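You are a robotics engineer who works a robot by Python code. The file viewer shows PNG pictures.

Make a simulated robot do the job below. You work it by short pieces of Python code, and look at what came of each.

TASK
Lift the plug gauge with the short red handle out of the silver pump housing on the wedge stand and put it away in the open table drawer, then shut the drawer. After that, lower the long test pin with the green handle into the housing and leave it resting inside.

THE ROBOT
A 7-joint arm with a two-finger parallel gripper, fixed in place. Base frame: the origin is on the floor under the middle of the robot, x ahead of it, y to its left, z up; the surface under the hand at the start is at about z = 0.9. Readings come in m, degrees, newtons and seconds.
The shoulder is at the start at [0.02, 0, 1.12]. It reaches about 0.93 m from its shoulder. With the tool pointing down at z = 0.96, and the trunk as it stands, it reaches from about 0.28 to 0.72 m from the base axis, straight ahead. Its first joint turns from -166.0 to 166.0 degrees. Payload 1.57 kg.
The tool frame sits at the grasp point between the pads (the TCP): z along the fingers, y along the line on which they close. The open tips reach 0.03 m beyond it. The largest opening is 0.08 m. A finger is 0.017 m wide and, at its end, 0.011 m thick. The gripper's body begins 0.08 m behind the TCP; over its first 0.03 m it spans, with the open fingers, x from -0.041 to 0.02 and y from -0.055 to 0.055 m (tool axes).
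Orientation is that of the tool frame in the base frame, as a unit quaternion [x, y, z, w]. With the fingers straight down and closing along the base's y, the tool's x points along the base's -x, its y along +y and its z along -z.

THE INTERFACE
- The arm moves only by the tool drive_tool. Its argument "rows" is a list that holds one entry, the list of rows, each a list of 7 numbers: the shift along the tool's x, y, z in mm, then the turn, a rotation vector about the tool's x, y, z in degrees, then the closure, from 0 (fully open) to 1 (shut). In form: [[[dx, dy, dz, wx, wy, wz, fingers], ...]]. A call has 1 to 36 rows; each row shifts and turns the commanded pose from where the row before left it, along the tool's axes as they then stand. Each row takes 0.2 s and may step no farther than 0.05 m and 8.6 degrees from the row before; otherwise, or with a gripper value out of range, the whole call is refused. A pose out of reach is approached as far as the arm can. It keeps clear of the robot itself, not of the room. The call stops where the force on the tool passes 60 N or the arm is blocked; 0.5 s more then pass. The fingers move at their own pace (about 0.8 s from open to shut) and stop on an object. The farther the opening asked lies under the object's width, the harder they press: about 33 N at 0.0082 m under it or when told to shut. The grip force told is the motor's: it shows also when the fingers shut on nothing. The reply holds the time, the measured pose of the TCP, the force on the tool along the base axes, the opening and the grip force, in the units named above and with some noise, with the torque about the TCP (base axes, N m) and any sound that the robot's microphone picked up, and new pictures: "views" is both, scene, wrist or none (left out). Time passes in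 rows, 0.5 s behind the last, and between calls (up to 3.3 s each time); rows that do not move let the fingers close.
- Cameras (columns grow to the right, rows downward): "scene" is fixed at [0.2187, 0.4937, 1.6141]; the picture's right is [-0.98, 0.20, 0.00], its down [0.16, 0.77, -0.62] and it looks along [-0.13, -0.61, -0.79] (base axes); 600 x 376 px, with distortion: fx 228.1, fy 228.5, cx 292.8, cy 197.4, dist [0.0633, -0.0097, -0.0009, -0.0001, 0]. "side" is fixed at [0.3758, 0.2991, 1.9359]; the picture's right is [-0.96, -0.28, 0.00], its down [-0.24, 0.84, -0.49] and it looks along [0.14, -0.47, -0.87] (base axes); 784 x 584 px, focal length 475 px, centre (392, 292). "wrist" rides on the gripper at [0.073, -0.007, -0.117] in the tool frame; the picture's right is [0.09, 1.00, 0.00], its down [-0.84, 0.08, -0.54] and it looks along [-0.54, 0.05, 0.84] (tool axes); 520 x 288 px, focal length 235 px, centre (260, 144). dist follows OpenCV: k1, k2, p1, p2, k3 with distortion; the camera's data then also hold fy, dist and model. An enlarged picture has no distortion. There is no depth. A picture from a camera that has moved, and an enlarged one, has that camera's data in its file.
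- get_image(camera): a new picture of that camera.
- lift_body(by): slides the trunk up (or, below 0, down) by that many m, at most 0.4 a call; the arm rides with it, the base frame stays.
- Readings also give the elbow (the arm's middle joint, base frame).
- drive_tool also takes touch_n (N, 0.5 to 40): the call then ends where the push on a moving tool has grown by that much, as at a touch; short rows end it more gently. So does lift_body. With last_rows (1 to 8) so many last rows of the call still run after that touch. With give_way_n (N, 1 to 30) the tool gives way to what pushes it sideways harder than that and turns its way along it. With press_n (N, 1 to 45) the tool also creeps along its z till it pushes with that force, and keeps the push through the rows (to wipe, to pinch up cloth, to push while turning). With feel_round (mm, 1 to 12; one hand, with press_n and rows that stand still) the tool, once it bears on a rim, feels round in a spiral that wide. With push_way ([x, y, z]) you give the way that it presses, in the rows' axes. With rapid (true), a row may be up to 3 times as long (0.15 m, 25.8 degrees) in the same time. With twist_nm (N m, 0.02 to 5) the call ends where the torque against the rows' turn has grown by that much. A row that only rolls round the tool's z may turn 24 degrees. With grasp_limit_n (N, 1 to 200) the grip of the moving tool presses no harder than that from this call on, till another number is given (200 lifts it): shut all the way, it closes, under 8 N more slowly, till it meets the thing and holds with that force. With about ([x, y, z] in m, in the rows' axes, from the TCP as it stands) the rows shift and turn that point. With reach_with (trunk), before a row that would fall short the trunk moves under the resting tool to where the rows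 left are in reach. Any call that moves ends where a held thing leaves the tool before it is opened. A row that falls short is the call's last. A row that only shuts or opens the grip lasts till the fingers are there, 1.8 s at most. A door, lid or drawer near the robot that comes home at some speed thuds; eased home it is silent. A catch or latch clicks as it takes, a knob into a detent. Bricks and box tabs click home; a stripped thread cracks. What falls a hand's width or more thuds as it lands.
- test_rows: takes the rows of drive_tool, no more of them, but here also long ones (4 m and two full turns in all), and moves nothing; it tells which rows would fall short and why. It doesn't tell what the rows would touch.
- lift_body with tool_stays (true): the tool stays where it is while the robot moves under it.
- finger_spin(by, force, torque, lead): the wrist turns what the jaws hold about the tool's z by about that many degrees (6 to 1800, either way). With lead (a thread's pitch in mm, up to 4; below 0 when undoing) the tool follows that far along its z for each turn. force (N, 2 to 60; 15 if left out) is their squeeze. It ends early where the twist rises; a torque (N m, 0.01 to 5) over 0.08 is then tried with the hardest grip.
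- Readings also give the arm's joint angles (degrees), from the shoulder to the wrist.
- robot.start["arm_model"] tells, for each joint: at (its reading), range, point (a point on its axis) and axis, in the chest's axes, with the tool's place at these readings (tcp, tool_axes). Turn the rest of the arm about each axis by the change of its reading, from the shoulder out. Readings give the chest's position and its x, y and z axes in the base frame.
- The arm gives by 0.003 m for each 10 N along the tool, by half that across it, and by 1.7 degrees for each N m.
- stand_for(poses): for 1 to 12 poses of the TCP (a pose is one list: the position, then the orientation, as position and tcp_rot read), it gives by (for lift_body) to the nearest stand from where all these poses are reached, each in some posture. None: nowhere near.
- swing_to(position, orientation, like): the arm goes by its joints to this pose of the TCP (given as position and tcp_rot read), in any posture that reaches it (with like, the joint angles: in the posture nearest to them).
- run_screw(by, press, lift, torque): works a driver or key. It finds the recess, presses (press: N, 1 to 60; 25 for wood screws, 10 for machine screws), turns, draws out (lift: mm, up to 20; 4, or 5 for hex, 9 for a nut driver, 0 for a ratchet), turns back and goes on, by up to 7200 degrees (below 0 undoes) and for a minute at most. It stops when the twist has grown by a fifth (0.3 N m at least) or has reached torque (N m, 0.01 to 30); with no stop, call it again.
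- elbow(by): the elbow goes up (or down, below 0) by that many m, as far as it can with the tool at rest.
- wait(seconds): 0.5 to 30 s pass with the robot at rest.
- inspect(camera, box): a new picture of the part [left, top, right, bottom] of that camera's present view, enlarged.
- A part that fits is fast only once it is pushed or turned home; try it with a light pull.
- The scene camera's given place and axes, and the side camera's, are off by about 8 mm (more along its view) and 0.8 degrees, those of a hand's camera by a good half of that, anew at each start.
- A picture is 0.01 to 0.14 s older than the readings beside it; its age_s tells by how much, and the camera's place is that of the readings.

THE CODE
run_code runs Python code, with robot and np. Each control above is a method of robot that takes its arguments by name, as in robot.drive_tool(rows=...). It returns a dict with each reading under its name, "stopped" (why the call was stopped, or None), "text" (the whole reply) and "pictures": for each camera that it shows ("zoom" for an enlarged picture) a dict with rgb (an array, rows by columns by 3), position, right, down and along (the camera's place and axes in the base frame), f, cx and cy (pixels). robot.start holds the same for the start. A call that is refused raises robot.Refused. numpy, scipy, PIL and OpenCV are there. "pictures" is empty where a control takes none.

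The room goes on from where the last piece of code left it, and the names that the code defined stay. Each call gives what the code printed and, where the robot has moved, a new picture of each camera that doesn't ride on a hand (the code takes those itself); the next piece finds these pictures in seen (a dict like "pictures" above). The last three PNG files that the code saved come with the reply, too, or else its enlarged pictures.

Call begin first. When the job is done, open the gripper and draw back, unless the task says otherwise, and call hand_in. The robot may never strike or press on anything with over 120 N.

Request:
begin()

```text
The code runs in /workdir/runs/start0.
time: 0.0
position: [0.3416, -0.3574, 1.2958]
tcp_rot: [0.0, 1.0, 0.0, 0.0]
wrist_force: [-0.3, -0.5, -0.1]
ft_torque: [-0.01, 0.01, 0.01]
grip_width: 0.0801
grip_force: 0.2
joint angles: [40.5, 18.6, -10.9, 65.8, 3.4, 95.9, -50.5]
elbow: [0.1279, -0.1012, 1.4482]
trunk travel left (down, up): [-0.3, 0.18]
chest position: [-0.0011, -0.0007, 1.1208]
chest axes: [[1.0, 0.0002, 0.0], [-0.0002, 1.0, 0.0], [0.0, 0.0, 1.0]]
at 0 s; pictures: scene, side
```

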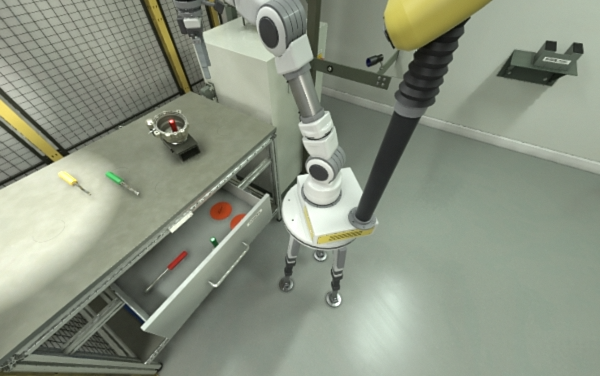

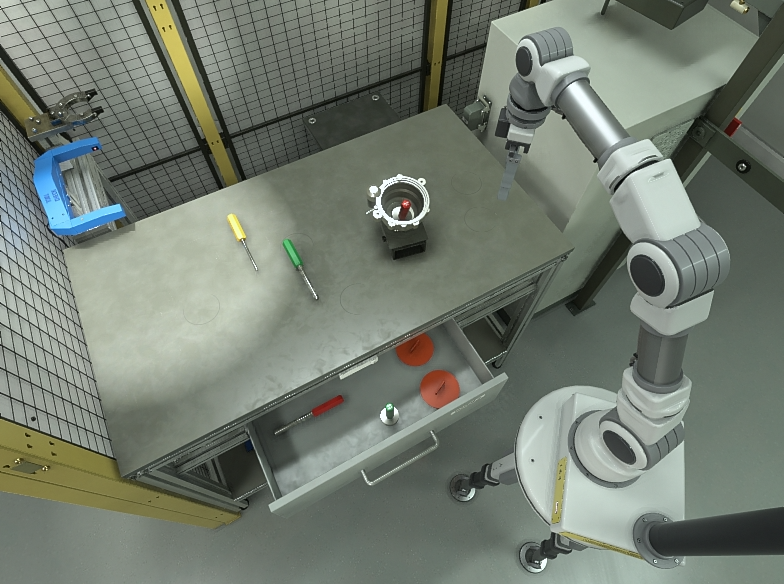

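```python
print(robot.start.keys())
print(robot.start['arm_model'])
for k,v in robot.start['pictures'].items():
    print(k,{a:b for a,b in v.items() if a!='rgb'})
r=robot.inspect(camera='side',box=[350,160,460,270])
r=robot.inspect(camera='side',box=[210,195,340,310])
r=robot.inspect(camera='side',box=[240,310,520,520])
```

```text
dict_keys(['stopped', 'text', 'time', 'position', 'tcp_rot', 'wrist_force', 'ft_torque', 'grip_width', 'grip_force', 'joint angles', 'elbow', 'trunk travel left (down, up)', 'chest position', 'chest axes', 'pictures', 'arm_model'])
{'at': [40.54, 18.56, -10.85, 65.79, 3.44, 95.95, -50.49], 'range': [[-164.0, 164.0], [-84.0, 118.0], [-147.0, 147.0], [2.0, 147.0], [-164.0, 164.0], [-115.0, 115.0], [-172.0, 172.0]], 'point': [[0.02, 0.0, -0.14], [0.02, 0.0, 0.0], [0.0461, -0.0223, 0.1024], [0.1271, -0.1001, 0.3306], [0.1953, -0.1795, 0.3758], [0.3416, -0.3569, 0.3998], [0.3416, -0.3569, 0.3298]], 'axis': [[0.0, 0.0, -1.0], [0.6499, 0.76, 0.0], [0.2419, -0.2069, 0.948], [0.774, 0.6304, -0.0599], [0.6329, -0.7672, 0.1037], [0.7714, 0.6363, -0.0002], [-0.0002, -0.0002, -1.0]], 'slides': [False, False, False, False, False, False, False], 'tcp': [0.3416, -0.3569, 0.1748], 'tool_axes': [[-1.0, -0.0001, 0.0002], [-0.0001, 1.0, -0.0002], [-0.0002, -0.0002, -1.0]]}
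scene {'position': array([0.2187, 0.4937, 1.6141]), 'right': array([-0.9792,  0.2031,  0.    ]), 'down': array([ 0.1595,  0.7687, -0.6194]), 'along': array([-0.1258, -0.6065, -0.7851]), 'f': 228.1, 'cx': 292.8, 'cy': 197.4, 'fy': 228.5, 'dist': array([ 0.0633, -0.0097, -0.0009, -0.0001,  0.    ]), 'model': 'radial', 'age_s': 0.073}
wrist {'position': array([ 0.2677, -0.3639,  1.4113]), 'right': array([-9.230e-02,  9.957e-01, -6.000e-04]), 'down': array([0.8369, 0.0779, 0.5418]), 'along': array([ 0.5396,  0.0494, -0.8405]), 'f': 235.0, 'cx': 260.0, 'cy': 144.0, 'age_s': 0.029}
side {'position': array([0.3758, 0.2991, 1.9359]), 'right': array([-0.9608, -0.2774,  0.    ]), 'down': array([-0.2415,  0.8364, -0.492 ]), 'along': array([ 0.1365, -0.4727, -0.8706]), 'f': 474.6, 'cx': 392.0, 'cy': 292.0, 'age_s': 0.085}
at 0 s; pictures: 002_zoom.png, 003_zoom.png, 004_zoom.png
```

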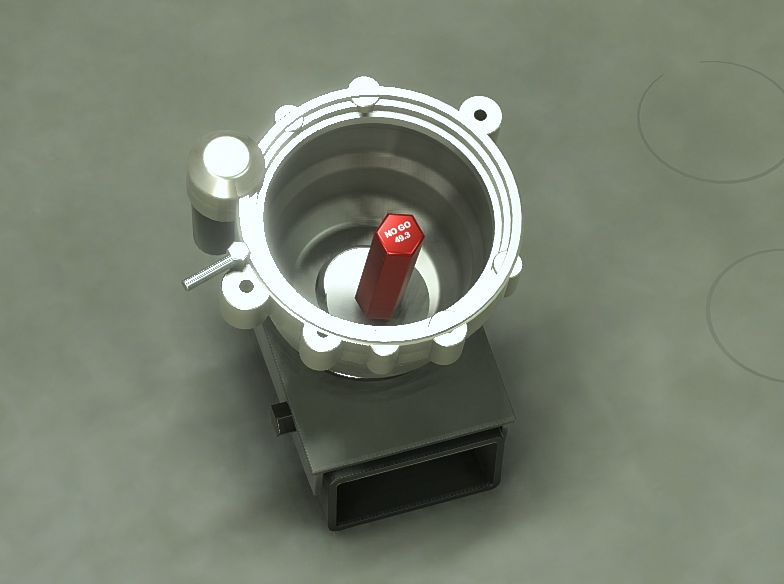

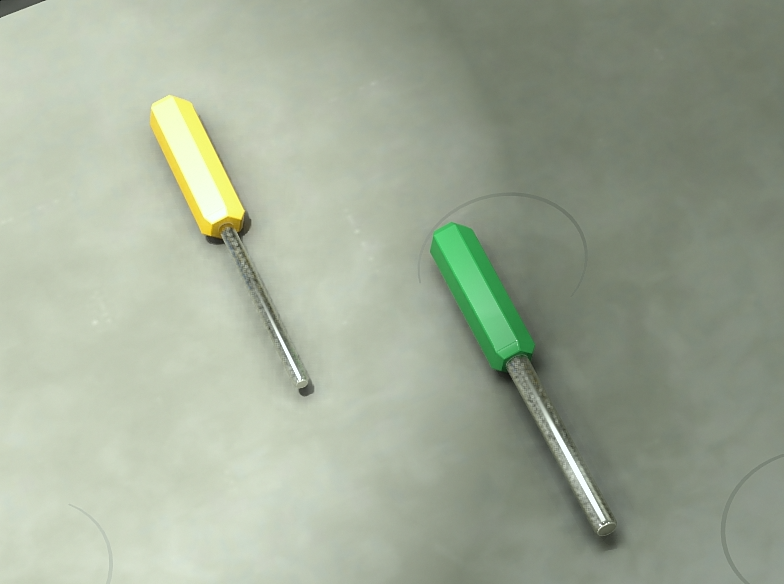

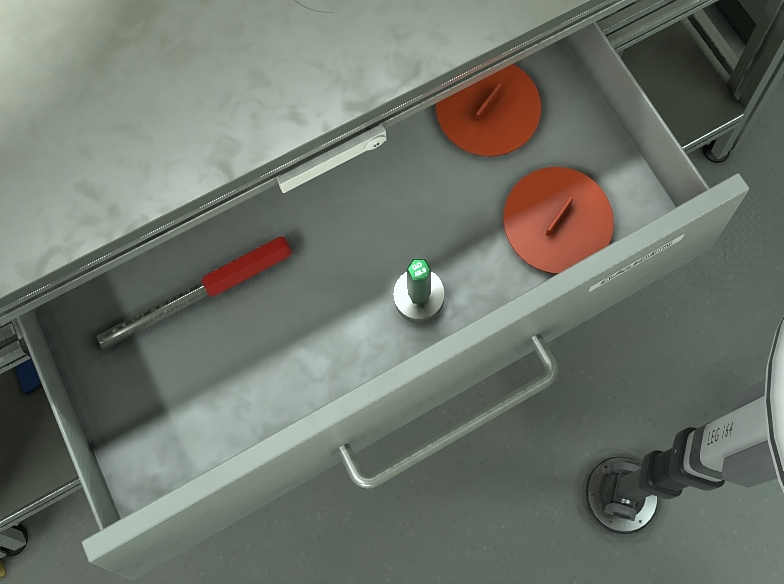

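```python
from PIL import Image
def save(p,name,scale=1):
    im=Image.fromarray(p['rgb'])
    if scale!=1: im=im.resize((int(im.width*scale),int(im.height*scale)),Image.LANCZOS)
    im.save(name)
r=robot.inspect(camera='side',box=[325,335,405,395]); save(r['pictures']['zoom'],'a.png')
r=robot.inspect(camera='side',box=[430,370,510,430]); save(r['pictures']['zoom'],'b.png')
r=robot.get_image(camera='wrist'); save(r['pictures']['wrist'],'c.png',2)
```

```text
at 0 s; pictures: a.png, b.png, c.png
```

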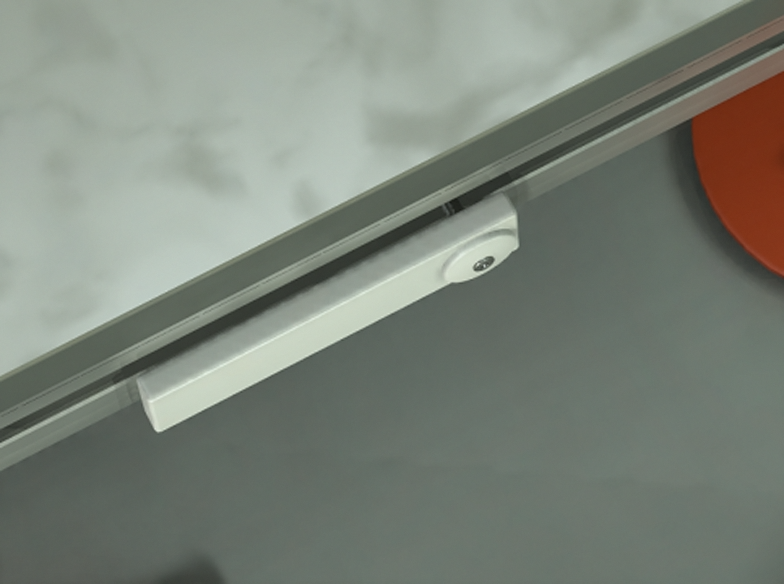

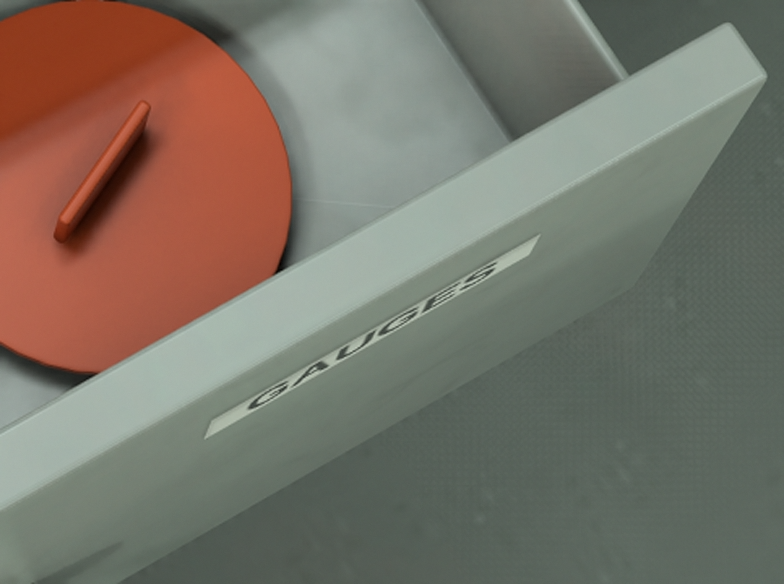

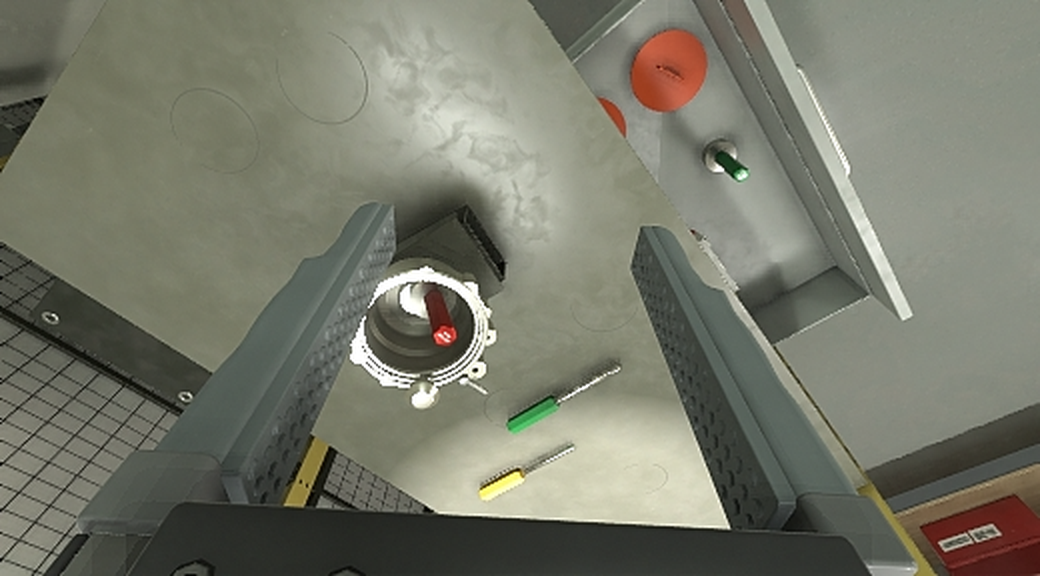

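```python
r=robot.inspect(camera='scene',box=[125,95,225,170]); z1=r['pictures']['zoom']; save(z1,'a.png')
r=robot.inspect(camera='scene',box=[100,160,300,350]); z2=r['pictures']['zoom']; save(z2,'b.png')
r=robot.inspect(camera='scene',box=[45,150,155,215]); z3=r['pictures']['zoom']; save(z3,'c.png')
for z in (z1,z2,z3): print({a:b for a,b in z.items() if a!='rgb'}, z['rgb'].shape)
```

```text
{'position': array([0.2187, 0.4937, 1.6141]), 'right': array([-0.9792,  0.2031,  0.    ]), 'down': array([ 0.1595,  0.7687, -0.6194]), 'along': array([-0.1258, -0.6065, -0.7851]), 'f': 1160.7, 'cx': 883.5, 'cy': 510.8, 'age_s': 0.073} (377, 600, 3)
{'position': array([0.2187, 0.4937, 1.6141]), 'right': array([-0.9792,  0.2031,  0.    ]), 'down': array([ 0.1595,  0.7687, -0.6194]), 'along': array([-0.1258, -0.6065, -0.7851]), 'f': 461.6, 'cx': 480.3, 'cy': 75.4, 'age_s': 0.073} (377, 600, 3)
{'position': array([0.2187, 0.4937, 1.6141]), 'right': array([-0.9792,  0.2031,  0.    ]), 'down': array([ 0.1595,  0.7687, -0.6194]), 'along': array([-0.1258, -0.6065, -0.7851]), 'f': 1354.1, 'cx': 1395.7, 'cy': 274.0, 'age_s': 0.073} (377, 600, 3)
at 0 s; pictures: a.png, b.png, c.png
```

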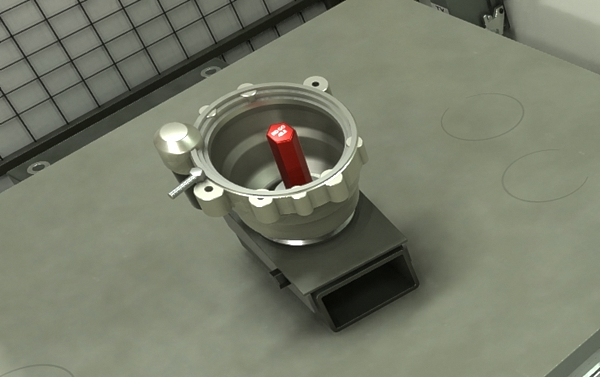

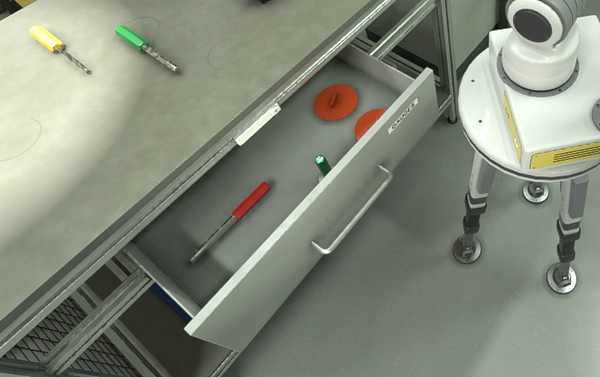

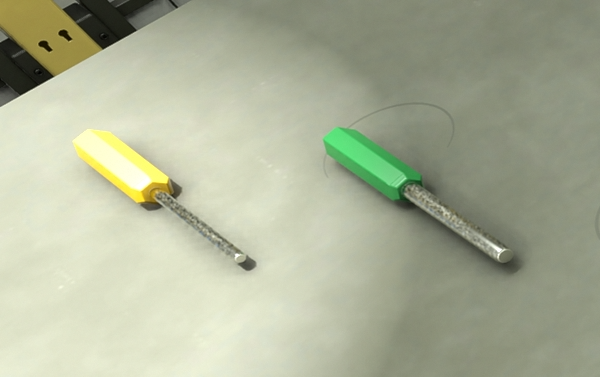

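```python
from scipy.spatial.transform import Rotation as Rot
import cv2
np.set_printoptions(precision=4,suppress=True,linewidth=150)
def ray(p,u,v):
    if 'dist' in p and p.get('dist') is not None and np.any(p['dist']):
        K=np.array([[p['f'],0,p['cx']],[0,p.get('fy',p['f']),p['cy']],[0,0,1]])
        x,y=cv2.undistortPoints(np.array([[[u,v]]],float),K,np.array(p['dist']))[0,0]
    else:
        x=(u-p['cx'])/p['f']; y=(v-p['cy'])/p['f']
    d=np.array(p['right'])*x+np.array(p['down'])*y+np.array(p['along'])
    return np.array(p['position']),d/np.linalg.norm(d)
def tri(*obs):
    A=np.zeros((3,3));b=np.zeros(3);rs=[]
    for p,u,v in obs:
        o,d=ray(p,u,v);M=np.eye(3)-np.outer(d,d);A+=M;b+=M@o;rs.append((o,M))
    X=np.linalg.solve(A,b)
    return X,[round(float(np.linalg.norm(M@(X-o))),4) for o,M in rs]
def onz(p,u,v,z):
    o,d=ray(p,u,v);return o+d*(z-o[2])/d[2]
def proj(p,X):
    d=np.array(X)-p['position'];z=d@p['along']
    return np.array([p['cx']+p['f']*(d@p['right'])/z,p['cy']+p['f']*(d@p['down'])/z])
s1=robot.inspect(camera='side',box=[350,160,460,270])['pictures']['zoom']
s2=robot.inspect(camera='side',box=[210,195,340,310])['pictures']['zoom']
s3=robot.inspect(camera='side',box=[240,310,520,520])['pictures']['zoom']
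w0=robot.get_image(camera='wrist')['pictures']['wrist']
print('red top',tri((s1,399,234),(z1,281,133),(w0,444/2,335/2)))
print('red top',tri((s1,399,234),(w0,444/2,335/2)))
print('green pin tip',tri((s2,606,528),(z3,506,255),(w0,618/2,368/2)))
print('green pin end',tri((s2,450,236),(z3,333,140),(w0,510/2,426/2)))
print('yellow pin tip',tri((s2,302,383),(z3,240,258),(w0,573/2,447/2)))
print('green gauge top',tri((s3,418,267),(z2,320,159),(w0,741/2,174/2)))
print('front corner L',tri((s3,83,543),(z2,185,329),(w0,900/2,320/2)))
print('front corner R',tri((s3,738,174),(z2,427,68)))
print('handle L',tri((s3,366,484),(z2,325,251)))
print('handle R',tri((s3,553,375),(z2,390,175)))
print('red pin tip',tri((s3,100,342),(z2,192,261)))
print('cap',tri((s3,560,217),(w0,668/2,70/2)))
print('latch',tri((s3,378,144),(z2,274,110)))
print('latch',tri((s3,283,192),(z2,240,145)))
print('stand corner',tri((s1,311,473),(z1,311,292)),tri((s1,514,417),(z1,408,240)),tri((s1,331,530),(z1,335,332)),tri((s1,500,485),(z1,419,286)))
save(w0,'c.png',3)
```

```text
red top (array([ 0.5391, -0.4089,  1.0692]), [0.0061, 0.0104, 0.0049])
red top (array([ 0.5455, -0.4089,  1.0687]), [0.0004, 0.0004])
green pin tip (array([ 0.6991, -0.1865,  0.9145]), [0.0076, 0.0136, 0.0065])
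green pin end (array([ 0.8399, -0.3274,  0.9111]), [0.0063, 0.0098, 0.0038])
yellow pin tip (array([ 0.8748, -0.223 ,  0.9122]), [0.0076, 0.0131, 0.0061])
green gauge top (array([ 0.4661, -0.0255,  0.7471]), [0.0105, 0.0122, 0.0026])
front corner L (array([0.6516, 0.2717, 0.8129]), [0.0093, 0.0129, 0.0041])
front corner R (array([ 0.2107, -0.175 ,  0.8023]), [0.0085, 0.0085])
handle L (array([0.4644, 0.1527, 0.6913]), [0.0083, 0.0083])
handle R (array([0.3267, 0.0177, 0.6954]), [0.0088, 0.0088])
red pin tip (array([0.7604, 0.0891, 0.6114]), [0.0108, 0.0108])
cap (array([ 0.3573, -0.1381,  0.6542]), [0.0049, 0.0049])
latch (array([ 0.5278, -0.1012,  0.8355]), [0.0072, 0.0072])
latch (array([ 0.5969, -0.0433,  0.8155]), [0.0089, 0.0089])
stand corner (array([ 0.5644, -0.3742,  0.9278]), [0.0116, 0.0116]) (array([ 0.4807, -0.4318,  0.9283]), [0.0083, 0.0083]) (array([ 0.5571, -0.3725,  0.8823]), [0.0083, 0.0083]) (array([ 0.4832, -0.4206,  0.8838]), [0.0073, 0.0073])
at 0 s; pictures: c.png
```

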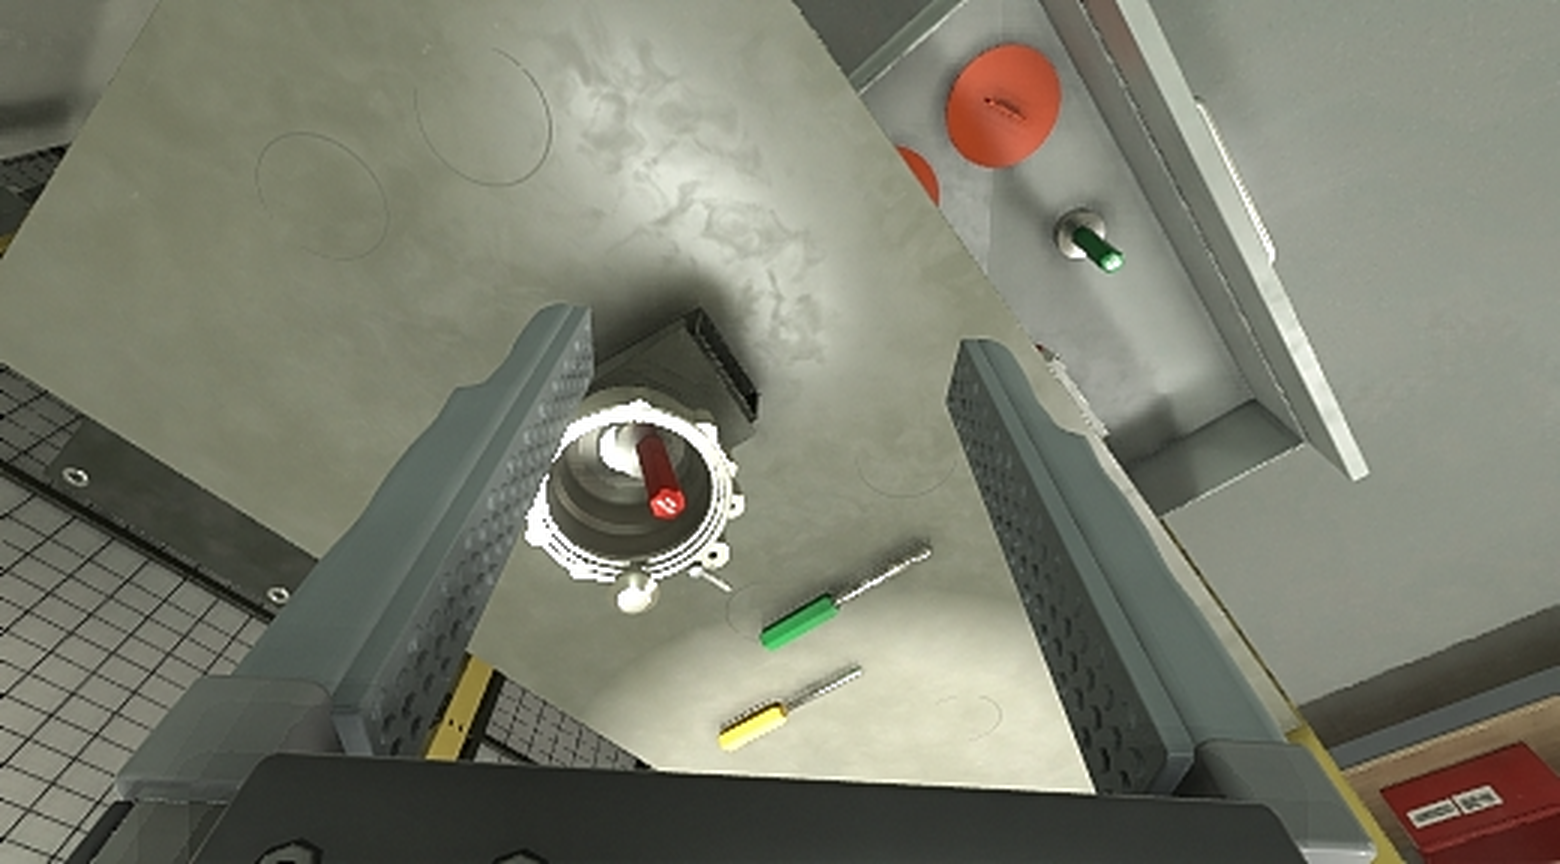

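```python
S={'last':robot.start}
def pose(r=None):
    r=r or S['last']
    return np.array(r['position']),Rot.from_quat(r['tcp_rot'])
def show(r):
    print('t',r['time'],'pos',np.array(r['position']),'F',r['wrist_force'],'T',r['ft_torque'],'w',r['grip_width'],'gf',r['grip_force'],'stop',r['stopped'])
    print('  q',r['joint angles'],'z',Rot.from_quat(r['tcp_rot']).as_matrix()[:,2],'x',Rot.from_quat(r['tcp_rot']).as_matrix()[:,0])
    for l in r['text'].split('\n'):
        if not any(l.startswith(k) for k in ('time','position','tcp_rot','wrist_force','ft_torque','grip_','joint angles','elbow','trunk travel','chest')): print('  >',l)
def mkrows(p0,R0,p1,R1,g,step=0.025,ang=6.0,nmin=1):
    dR=(R0.inv()*R1).as_rotvec()
    n=int(max(nmin,np.ceil(np.linalg.norm(p1-p0)/step),np.ceil(np.degrees(np.linalg.norm(dR))/ang)))
    rows=[];R=R0
    for i in range(n):
        d=R.inv().apply((p1-p0)/n)*1000
        rows.append([*map(float,d),*map(float,np.degrees(dR/n)),float(g)])
        R=R*Rot.from_rotvec(dR/n)
    return rows
G={'g':0.0}
def drive(rows,**kw):
    r=robot.drive_tool(rows=[rows],**kw); S['last']=r; G['g']=rows[-1][6]; return r
def move(p1,R1=None,g=None,step=0.025,ang=6.0,quiet=False,nmin=1,**kw):
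    p0,R0=pose()
    if R1 is None: R1=R0
    if g is None: g=G['g']
    rows=mkrows(p0,R0,np.array(p1,float),R1,g,step,ang,nmin)
    for i in range(0,len(rows),36):
        r=drive(rows[i:i+36],**kw)
        if r['stopped']: break
    if not quiet: show(r)
    return r
def test(p1,R1,p0=None,R0=None):
    if p0 is None: p0,R0=pose()
    rows=mkrows(p0,R0,np.array(p1,float),R1,G['g'],0.05,10)
    print(robot.test_rows(rows=[rows])['text'])
def Rzx(z,x):
    z=np.array(z,float);z/=np.linalg.norm(z);x=np.array(x,float);x=x-z*(x@z);x/=np.linalg.norm(x)
    return Rot.from_matrix(np.c_[x,np.cross(z,x),z])
def Rdown(az):  # az: azimuth (deg) of tool x (camera side)
    return Rzx([0,0,-1],[np.cos(np.radians(az)),np.sin(np.radians(az)),0])
def wz(X,half,name=None):
    w=robot.get_image(camera='wrist')['pictures']['wrist']
    u,v=proj(w,X)
    hw=half*520/288
    box=[int(max(0,u-hw)),int(max(0,v-half)),int(min(520,u+hw)),int(min(288,v+half))]
    z=robot.inspect(camera='wrist',box=box)['pictures']['zoom']
    z['tcp']=pose()
    if name: save(z,name,2)
    return z
H=np.array([0.545,-0.41,1.045])
V={}
V['a']=wz(H,42,'a.png')
print({a:b for a,b in V['a'].items() if a!='rgb'},V['a']['rgb'].shape)
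test([0.47,-0.36,1.2],Rdown(140))
```

```text
{'position': array([ 0.2677, -0.3639,  1.4113]), 'right': array([-0.0923,  0.9957, -0.0006]), 'down': array([0.8369, 0.0779, 0.5418]), 'along': array([ 0.5396,  0.0494, -0.8405]), 'f': 804.0, 'cx': 386.6, 'cy': 92.7, 'age_s': 0.029, 'tcp': (array([ 0.3416, -0.3574,  1.2958]), Rotation.from_matrix(array([[-1.,  0.,  0.],
                            [ 0.,  1.,  0.],
                            [ 0.,  0., -1.]])))} (288, 520, 3)
every row is in reach
at 0 s; pictures: scene, side, a.png
```

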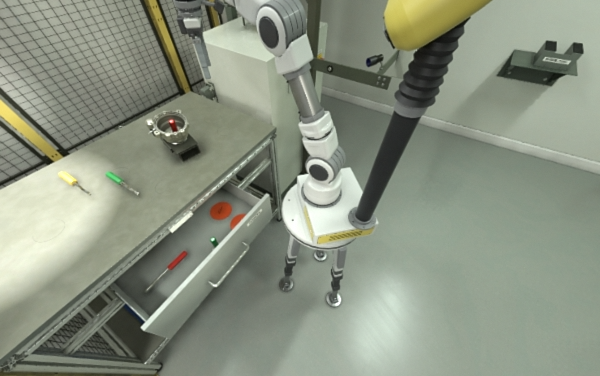

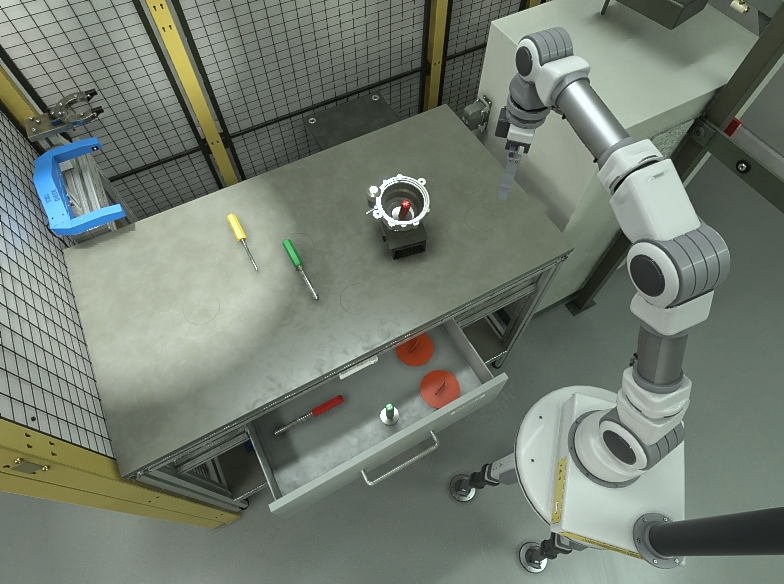

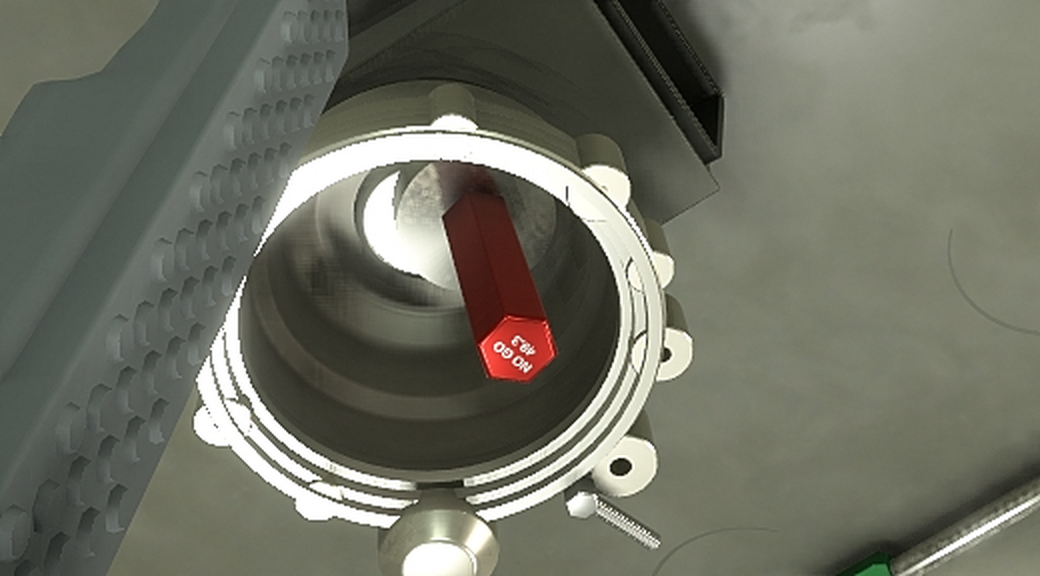

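```python
r=move([0.47,-0.36,1.22],Rdown(140))
V['b']=wz(H,62,'a.png')
r=move([0.55,-0.40,1.2],Rdown(140))
V['c']=wz(H,70,'b.png')
```

```text
t 1.9 pos [ 0.4699 -0.3596  1.2204] F [-0.1, 0.1, 0.8] T [-0.03, -0.02, -0.01] w 0.0801 gf 0.0 stop None
  q [31.6, 36.6, -14.9, 50.7, 8.8, 93.8, -3.2] z [-0.0012  0.0026 -1.    ] x [-0.7662  0.6426  0.0026]
  > joints allow a turn about the tool's z of: [190.0, -180.0]
t 3.7 pos [ 0.5202 -0.3852  1.2058] F [0.4, 0.4, -0.3] T [0.02, -0.01, -0.01] w 0.0801 gf 0.1 stop None
  q [35.5, 56.9, -14.5, 15.2, 12.8, 108.5, 0.2] z [ 0.  0. -1.] x [-0.7703  0.6377  0.    ]
  > out of reach, approached as far as the arm can: row 3 (row 3: the arm is stretched; short by 0.011 m and 0.0 degrees)
  > joints allow a turn about the tool's z of: [170.0, -170.0]
at 4 s; pictures: scene, side, a.png, b.png
```

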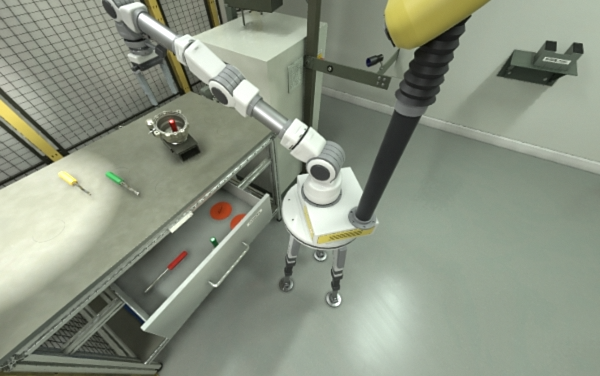

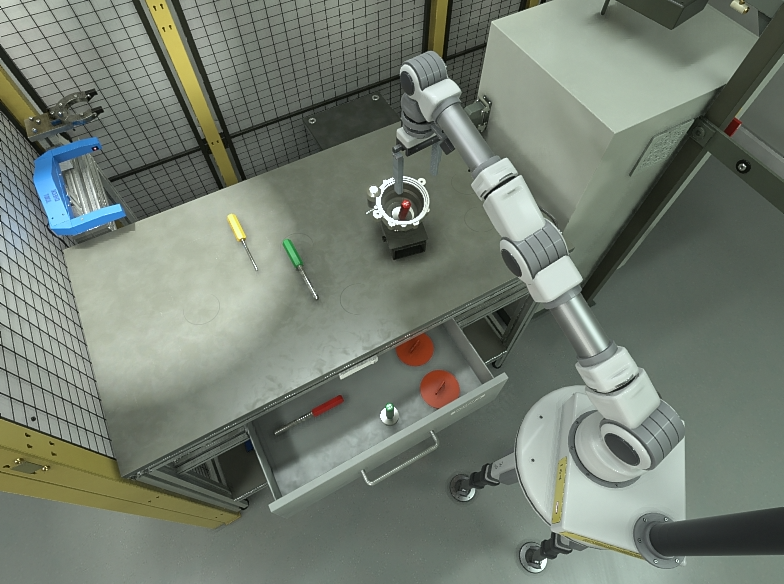

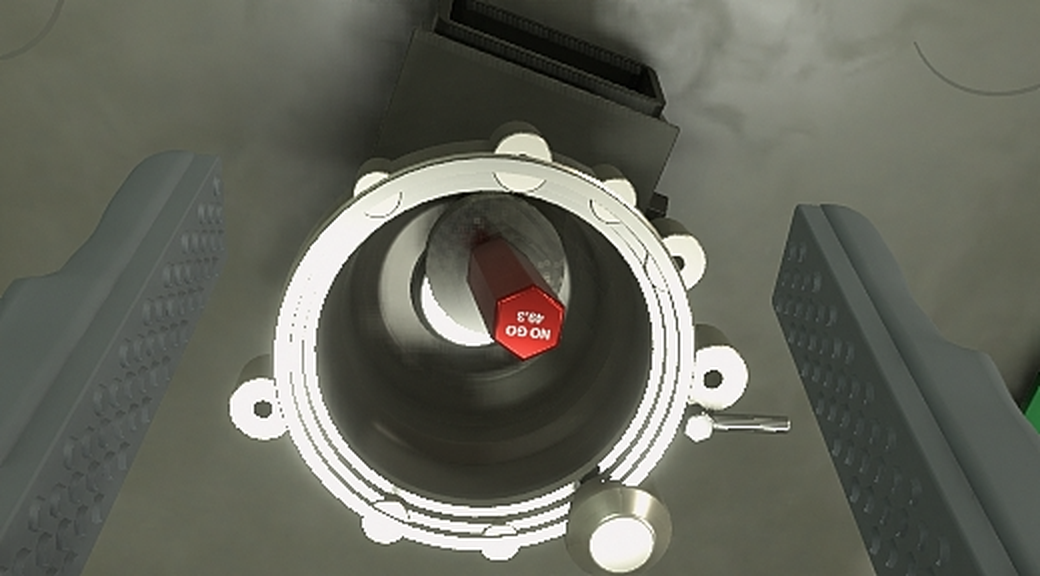

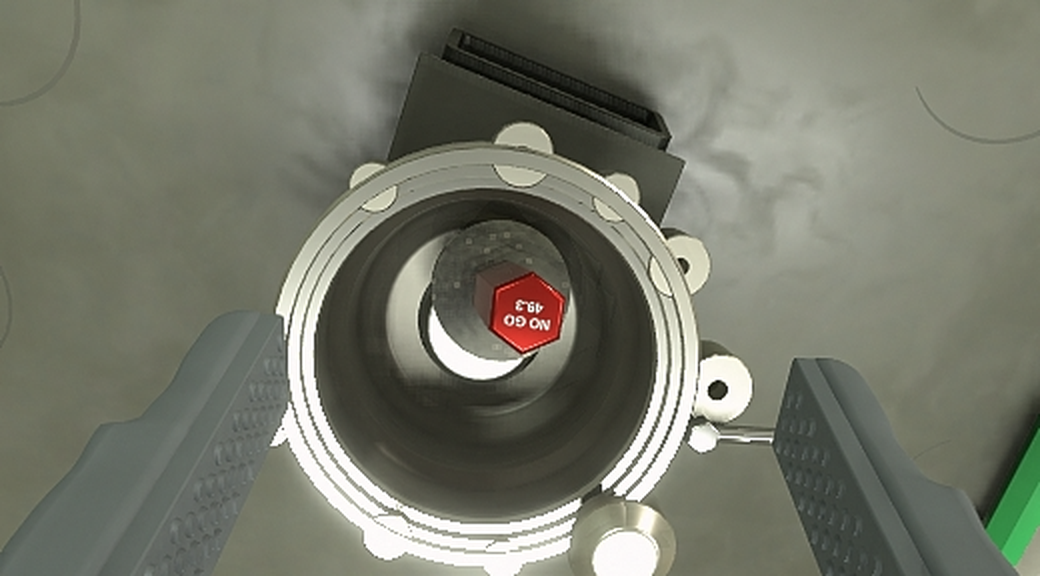

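```python
r=move([0.47,-0.36,1.22],Rdown(140))
r=robot.lift_body(by=0.17,tool_stays=True);S['last']=r;show(r);print(r['trunk travel left (down, up)'])
test([0.55,-0.41,1.2],Rdown(60))
test([0.55,-0.41,1.2],Rdown(220))
```

```text
t 5.0 pos [ 0.4697 -0.3588  1.2202] F [-1.3, 0.2, -0.7] T [-0.01, 0.01, -0.02] w 0.0801 gf 0.1 stop None
  q [29.2, 36.3, -19.3, 52.2, 11.2, 92.6, -4.1] z [ 0.0024 -0.0051 -1.    ] x [-0.7621  0.6474 -0.0051]
  > joints allow a turn about the tool's z of: [190.0, -180.0]
t 8.2 pos [ 0.4706 -0.3573  1.2194] F [-0.7, 0.1, -0.9] T [0.01, -0.02, -0.04] w 0.0801 gf 0.1 stop None
  q [28.6, 39.4, -16.2, 75.8, 11.0, 66.0, -5.5] z [ 0.0024 -0.0051 -1.    ] x [-0.7621  0.6474 -0.0051]
[-0.472, 0.008]
every row is in reach
every row is in reach
at 8 s; pictures: scene, side
```

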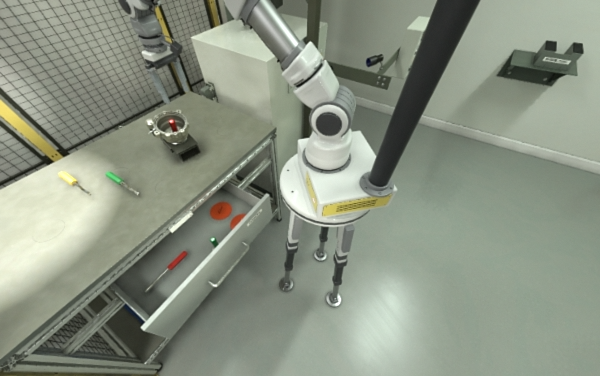

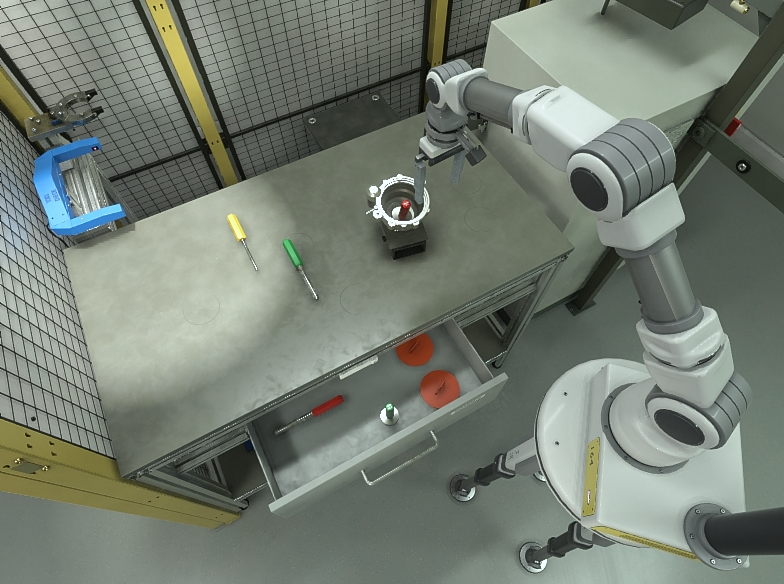

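```python
r=move([0.56,-0.40,1.19],Rdown(60))
V['d']=wz(H,72,'a.png')
r=move([0.55,-0.42,1.19],Rdown(140),quiet=True)
r=move([0.53,-0.44,1.19],Rdown(220))
V['e']=wz(H,72,'b.png')
r=move([0.56,-0.45,1.19],Rdown(290))
V['f']=wz(H,72,'c.png')
```

```text
t 11.4 pos [ 0.5586 -0.4016  1.1902] F [0.4, -0.4, -0.7] T [-0.01, 0.01, -0.02] w 0.0801 gf 0.1 stop None
  q [27.8, 63.3, -28.7, 37.7, 25.4, 83.2, 74.9] z [-0.0055  0.0015 -1.    ] x [ 0.4985  0.8669 -0.0015]
  > joints allow a turn about the tool's z of: [100.0, -260.0]
t 17.8 pos [ 0.5321 -0.4405  1.1913] F [0.4, 0.1, 1.5] T [0.05, 0.02, -0.02] w 0.0801 gf 0.1 stop None
  q [39.4, 61.9, -4.2, 36.5, 3.9, 81.7, -82.0] z [ 0.0012  0.0026 -1.    ] x [-0.7646 -0.6446 -0.0026]
  > joints allow a turn about the tool's z of: [260.0, -100.0]
t 20.1 pos [ 0.5507 -0.4461  1.1902] F [0.1, -0.6, -1.0] T [0.01, 0.02, 0.01] w 0.0801 gf 0.1 stop None
  q [39.8, 74.9, -3.2, 10.9, 3.1, 94.1, -129.6] z [ 0.0028 -0.     -1.    ] x [-0.0141 -0.9999 -0.    ]
  > out of reach, approached as far as the arm can: row 9 (row 9: the arm is stretched; short by 0.002 m and 3.0 degrees)
  > joints allow a turn about the tool's z of: [300.0, -40.0]
at 20 s; pictures: scene, side, a.png, b.png, c.png
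```

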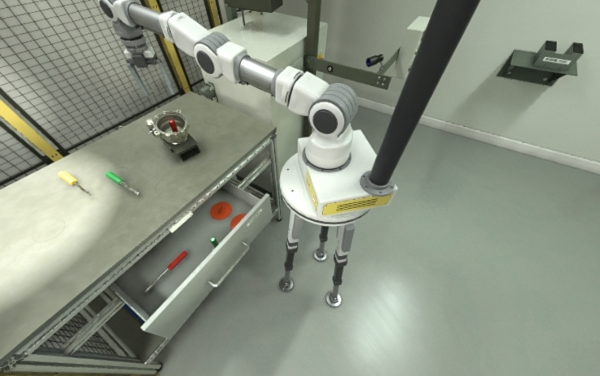

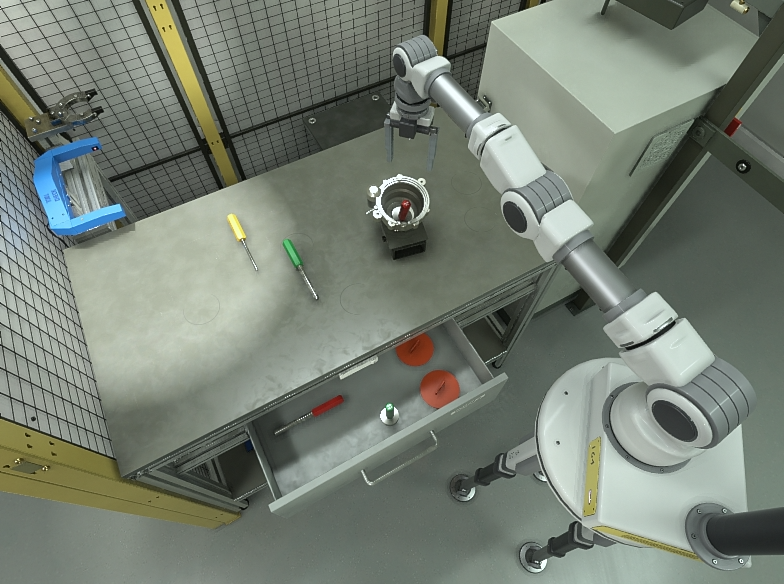

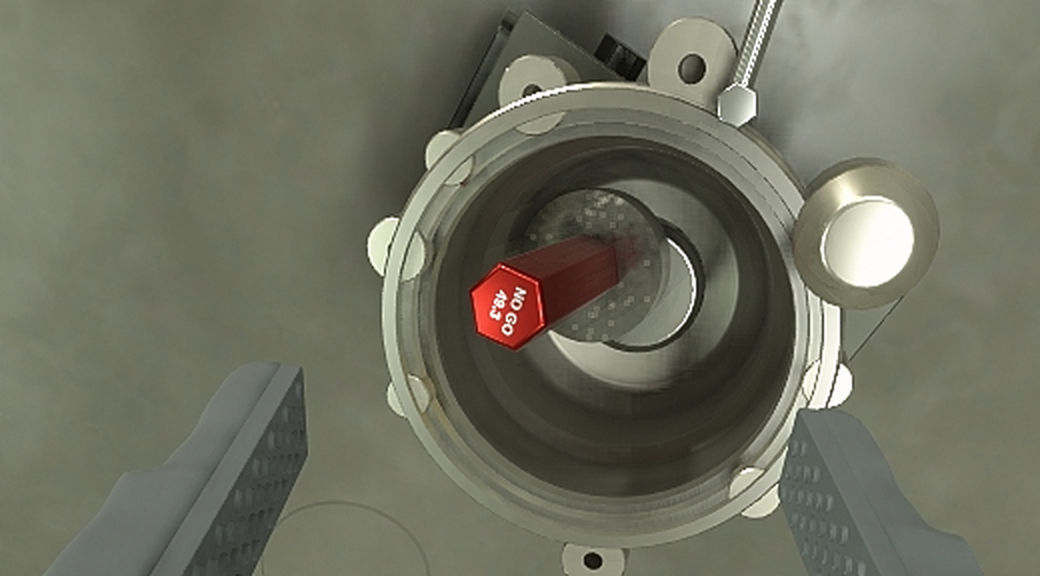

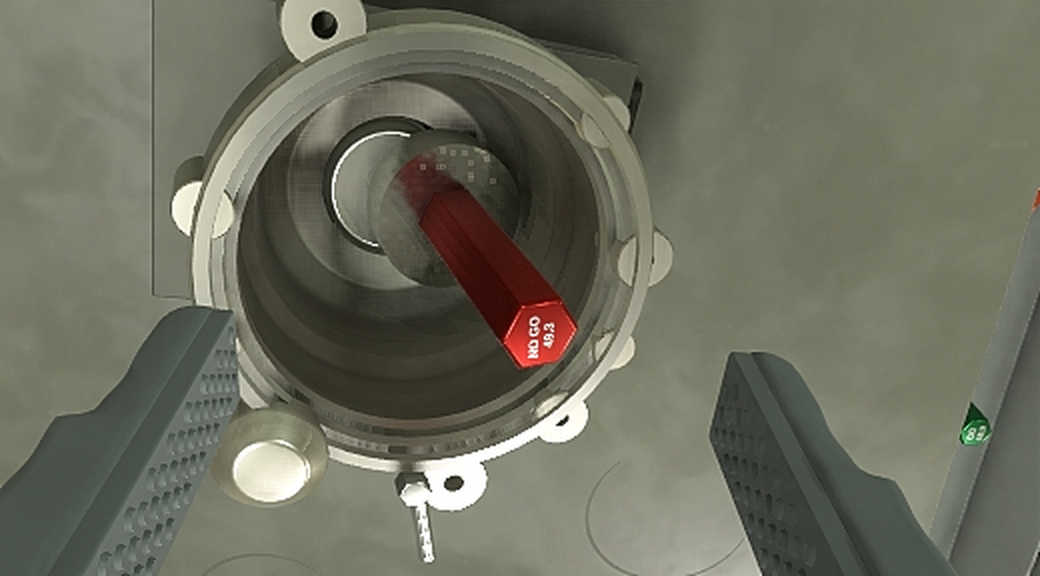

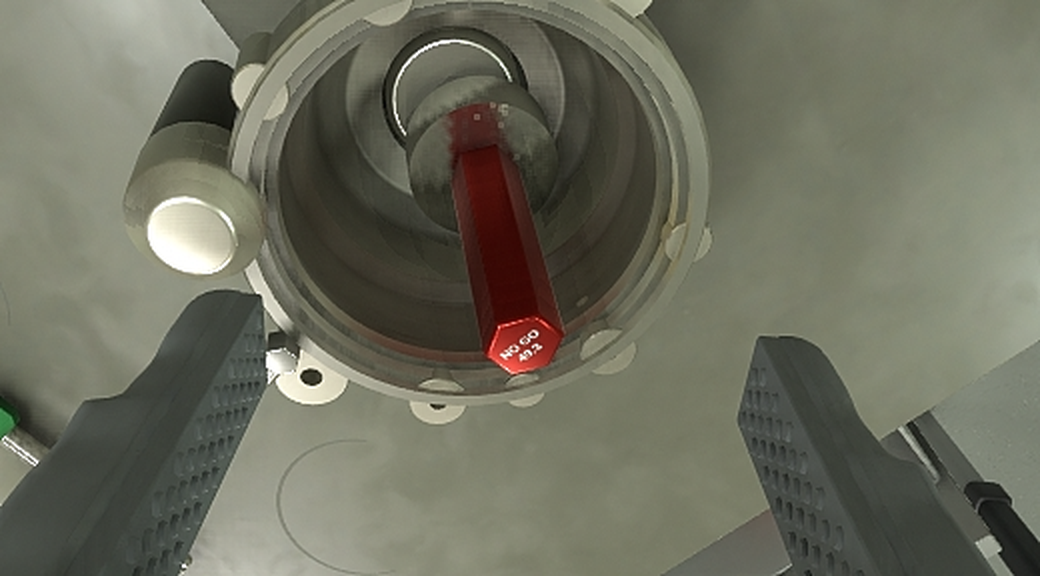

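```python
from scipy.optimize import least_squares
obs={
'L1':{'a':(621,466),'b':(713,378),'c':(717,390),'d':(691,68),'e':(454,484),'f':(311,377)},
'L2':{'b':(263,409),'d':(593,561),'e':(324,24)},
'N':{'a':(580,504),'b':(698,427),'c':(704,437),'d':(738,105),'e':(414,491),'f':(281,362)},
'K':{'b':(620,545),'d':(868,242),'e':(271,472),'f':(191,235)},
'S1':{'a':(719,188),'b':(680,127),'c':(686,159),'d':(525,10)},
'S2':{'b':(416,29),'c':(421,53),'e':(638,63)},
}
hexc={'a':[(489,378),(478,344),(506,316),(545,319),(556,352),(528,381)],
'b':[(526,360),(494,339),(496,301),(530,285),(562,304),(560,343)],
'c':[(523,353),(490,329),(494,288),(533,272),(565,296),(561,336)],
'd':[(546,319),(516,350),(478,337),(471,292),(499,263),(538,276)],
'e':[(502,339),(523,306),(560,301),(577,329),(557,362),(520,367)],
'f':[(498,323),(539,316),(562,339),(546,368),(506,374),(483,352)]}
for i in range(6): obs['h%d'%i]={k:v[i] for k,v in hexc.items()}
CAL=np.zeros(6)
def cor(p,c=None):
    c=CAL if c is None else c
    Rc=np.c_[p['right'],p['down'],p['along']]
    q=dict(p); q['position']=np.array(p['position'])+Rc@c[:3]
    R2=Rc@Rot.from_rotvec(c[3:6]).as_matrix()
    q['right'],q['down'],q['along']=R2.T
    return q
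def BA(obs,V):
    names=list(obs)
    X0=[tri(*[(V[k],u/2,v/2) for k,(u,v) in obs[n].items()])[0] for n in names]
    def res(x):
        c=x[:6];out=[]
        Vc={k:cor(V[k],c) for k in V}
        for i,n in enumerate(names):
            for k,(u,v) in obs[n].items():
                out+=list((proj(Vc[k],x[6+3*i:9+3*i])-np.array([u,v])/2)/1.0)
        return np.r_[out,c[:3]/0.004,c[3:]/np.radians(0.5)]
    s=least_squares(res,np.r_[np.zeros(6),np.ravel(X0)],loss='soft_l1')
    cov=np.linalg.inv(s.jac.T@s.jac)
    print('cal',s.x[:3]*1000,np.degrees(s.x[3:6]),'sd',np.sqrt(np.diag(cov))[:3]*1000,np.degrees(np.sqrt(np.diag(cov))[3:6]),'rms',np.sqrt(np.mean(s.fun**2)),'max',np.abs(s.fun).max())
    return s.x[:6],{n:s.x[6+3*i:9+3*i] for i,n in enumerate(names)}
CAL,P=BA(obs,V)
for n in P: print(n,P[n])
hx=np.array([P['h%d'%i] for i in range(6)]);top=hx.mean(0)
u,s,vt=np.linalg.svd(hx-top);print(top,vt[2],np.linalg.norm(hx-top,axis=1))
```

```text
cal [-1.1409  0.1715  0.5594] [ 0.1073  0.4303 -0.4426] sd [0.7501 2.2253 3.3957] [0.1712 0.1378 0.1845] rms 0.9064404487308069 max 3.55604738906527
L1 [ 0.6076 -0.376   1.0452]
L2 [ 0.5297 -0.4966  1.057 ]
N [ 0.6145 -0.3868  1.0555]
K [ 0.6333 -0.4277  1.0683]
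S1 [ 0.5691 -0.3517  0.9432]
S2 [ 0.4818 -0.4119  0.9459]
h0 [ 0.5518 -0.4122  1.0739]
h1 [ 0.5408 -0.4156  1.0742]
h2 [ 0.5327 -0.4087  1.0719]
h3 [ 0.5356 -0.3983  1.0685]
h4 [ 0.5461 -0.3948  1.0686]
h5 [ 0.5545 -0.4018  1.0709]
[ 0.5436 -0.4052  1.0713] [ 0.0595 -0.2866 -0.9562] [0.011  0.0111 0.0115 0.011  0.0111 0.0115]
at 20 s; pictures: none, as the robot has not moved
```

```python
from PIL import ImageDraw
def nrm(v): return np.array(v,float)/np.linalg.norm(v)
def basis(n):
    n=nrm(n);a=nrm(np.cross([0,1,0],n) if abs(n[1])<0.9 else np.cross([1,0,0],n));return a,np.cross(n,a)
def circ(c,n,r,N=90):
    a,b=basis(n);t=np.linspace(0,2*np.pi,N+1)
    return c+r*(np.outer(np.cos(t),a)+np.outer(np.sin(t),b))
def circres(c,n,r,pts,V):
    out=[]
    for k,l in pts.items():
        p=cor(V[k])
        for u,v in l:
            o,d=ray(p,u/2,v/2);X=o+d*((c-o)@n)/(d@n);out.append((np.linalg.norm(X-c)-r)*1000)
    return out
rim={'c':[(487,189),(315,355),(487,522),(657,355)],'d':[(616,136),(434,315),(615,497),(797,320)],'e':[(420,74),(237,255),(415,419),(600,240)],'f':[(277,185),(657,170),(470,352)],'b':[(484,189),(317,350),(484,503),(652,345)],'a':[(430,161),(239,320),(430,472),(621,320)]}
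def f(x): return circres(x[:3],nrm([x[3],x[4],1]),x[5],rim,V)
s=least_squares(f,[0.555,-0.43,1.05,-0.1,0.3,0.05]);print(s.x,np.round(s.fun,1))
RC=s.x[:3];RN=nrm([s.x[3],s.x[4],1]);RR=s.x[5];print(RN,np.degrees(np.arccos(RN[2])),np.degrees(np.arctan2(RN[1],RN[0])))
disc={'c':[(500,220),(432,290),(570,290),(495,361)],'d':[(590,189),(663,262),(590,342)],'b':[(495,194),(426,262),(566,262)],'e':[(520,205),(445,288)],'f':[(409,165),(557,160)]}
def f(x):
    c=x[:3];n=nrm(top-c);return circres(c,n,x[3],disc,V)
s=least_squares(f,[0.555,-0.43,0.98,0.025]);print(s.x,np.round(s.fun,1))
DC=s.x[:3];GN=nrm(top-DC);print(GN,np.linalg.norm(top-DC))
def overlay(p,curves,name,sc=2,c=True):
    q=cor(p) if c else p
    im=Image.fromarray(p['rgb']);im=im.resize((im.width*sc,im.height*sc),Image.LANCZOS);d=ImageDraw.Draw(im)
    for cv_ in curves:
        d.line([tuple(proj(q,X)*sc) for X in cv_],fill=(0,255,255),width=1)
    im.save(name)
cur=[circ(RC,RN,RR),circ(DC,GN,s.x[3]),np.r_[hx,hx[:1]]]+[[h,h+(DC-top)] for h in hx]
for k,n in zip('def','abc'): overlay(V[k],cur,n+'.png')
```

```text
[ 0.5621 -0.4332  1.0402 -0.0888  0.2136  0.0541] [-0.1  1.2  1.2  0.3 -0.9 -0.7 -1.2  0.3  0.9 -0.6 -0.4  0.5 -0.1 -0.  -0.3  0.8  0.3 -0.2  0.1 -1.3 -0.6 -0.   0.8]
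[-0.0866  0.2081  0.9743] 13.025296999550179 112.58636398596924
[ 0.559  -0.4285  0.9891  0.0254] [-0.8  0.1 -0.8  0.4 -0.1  0.4 -0.3  0.8 -0.1 -0.   1.   0.1 -0.1 -0.6]
[-0.1778  0.2677  0.947 ] 0.08677588215631633
at 20 s; pictures: a.png, b.png, c.png
```

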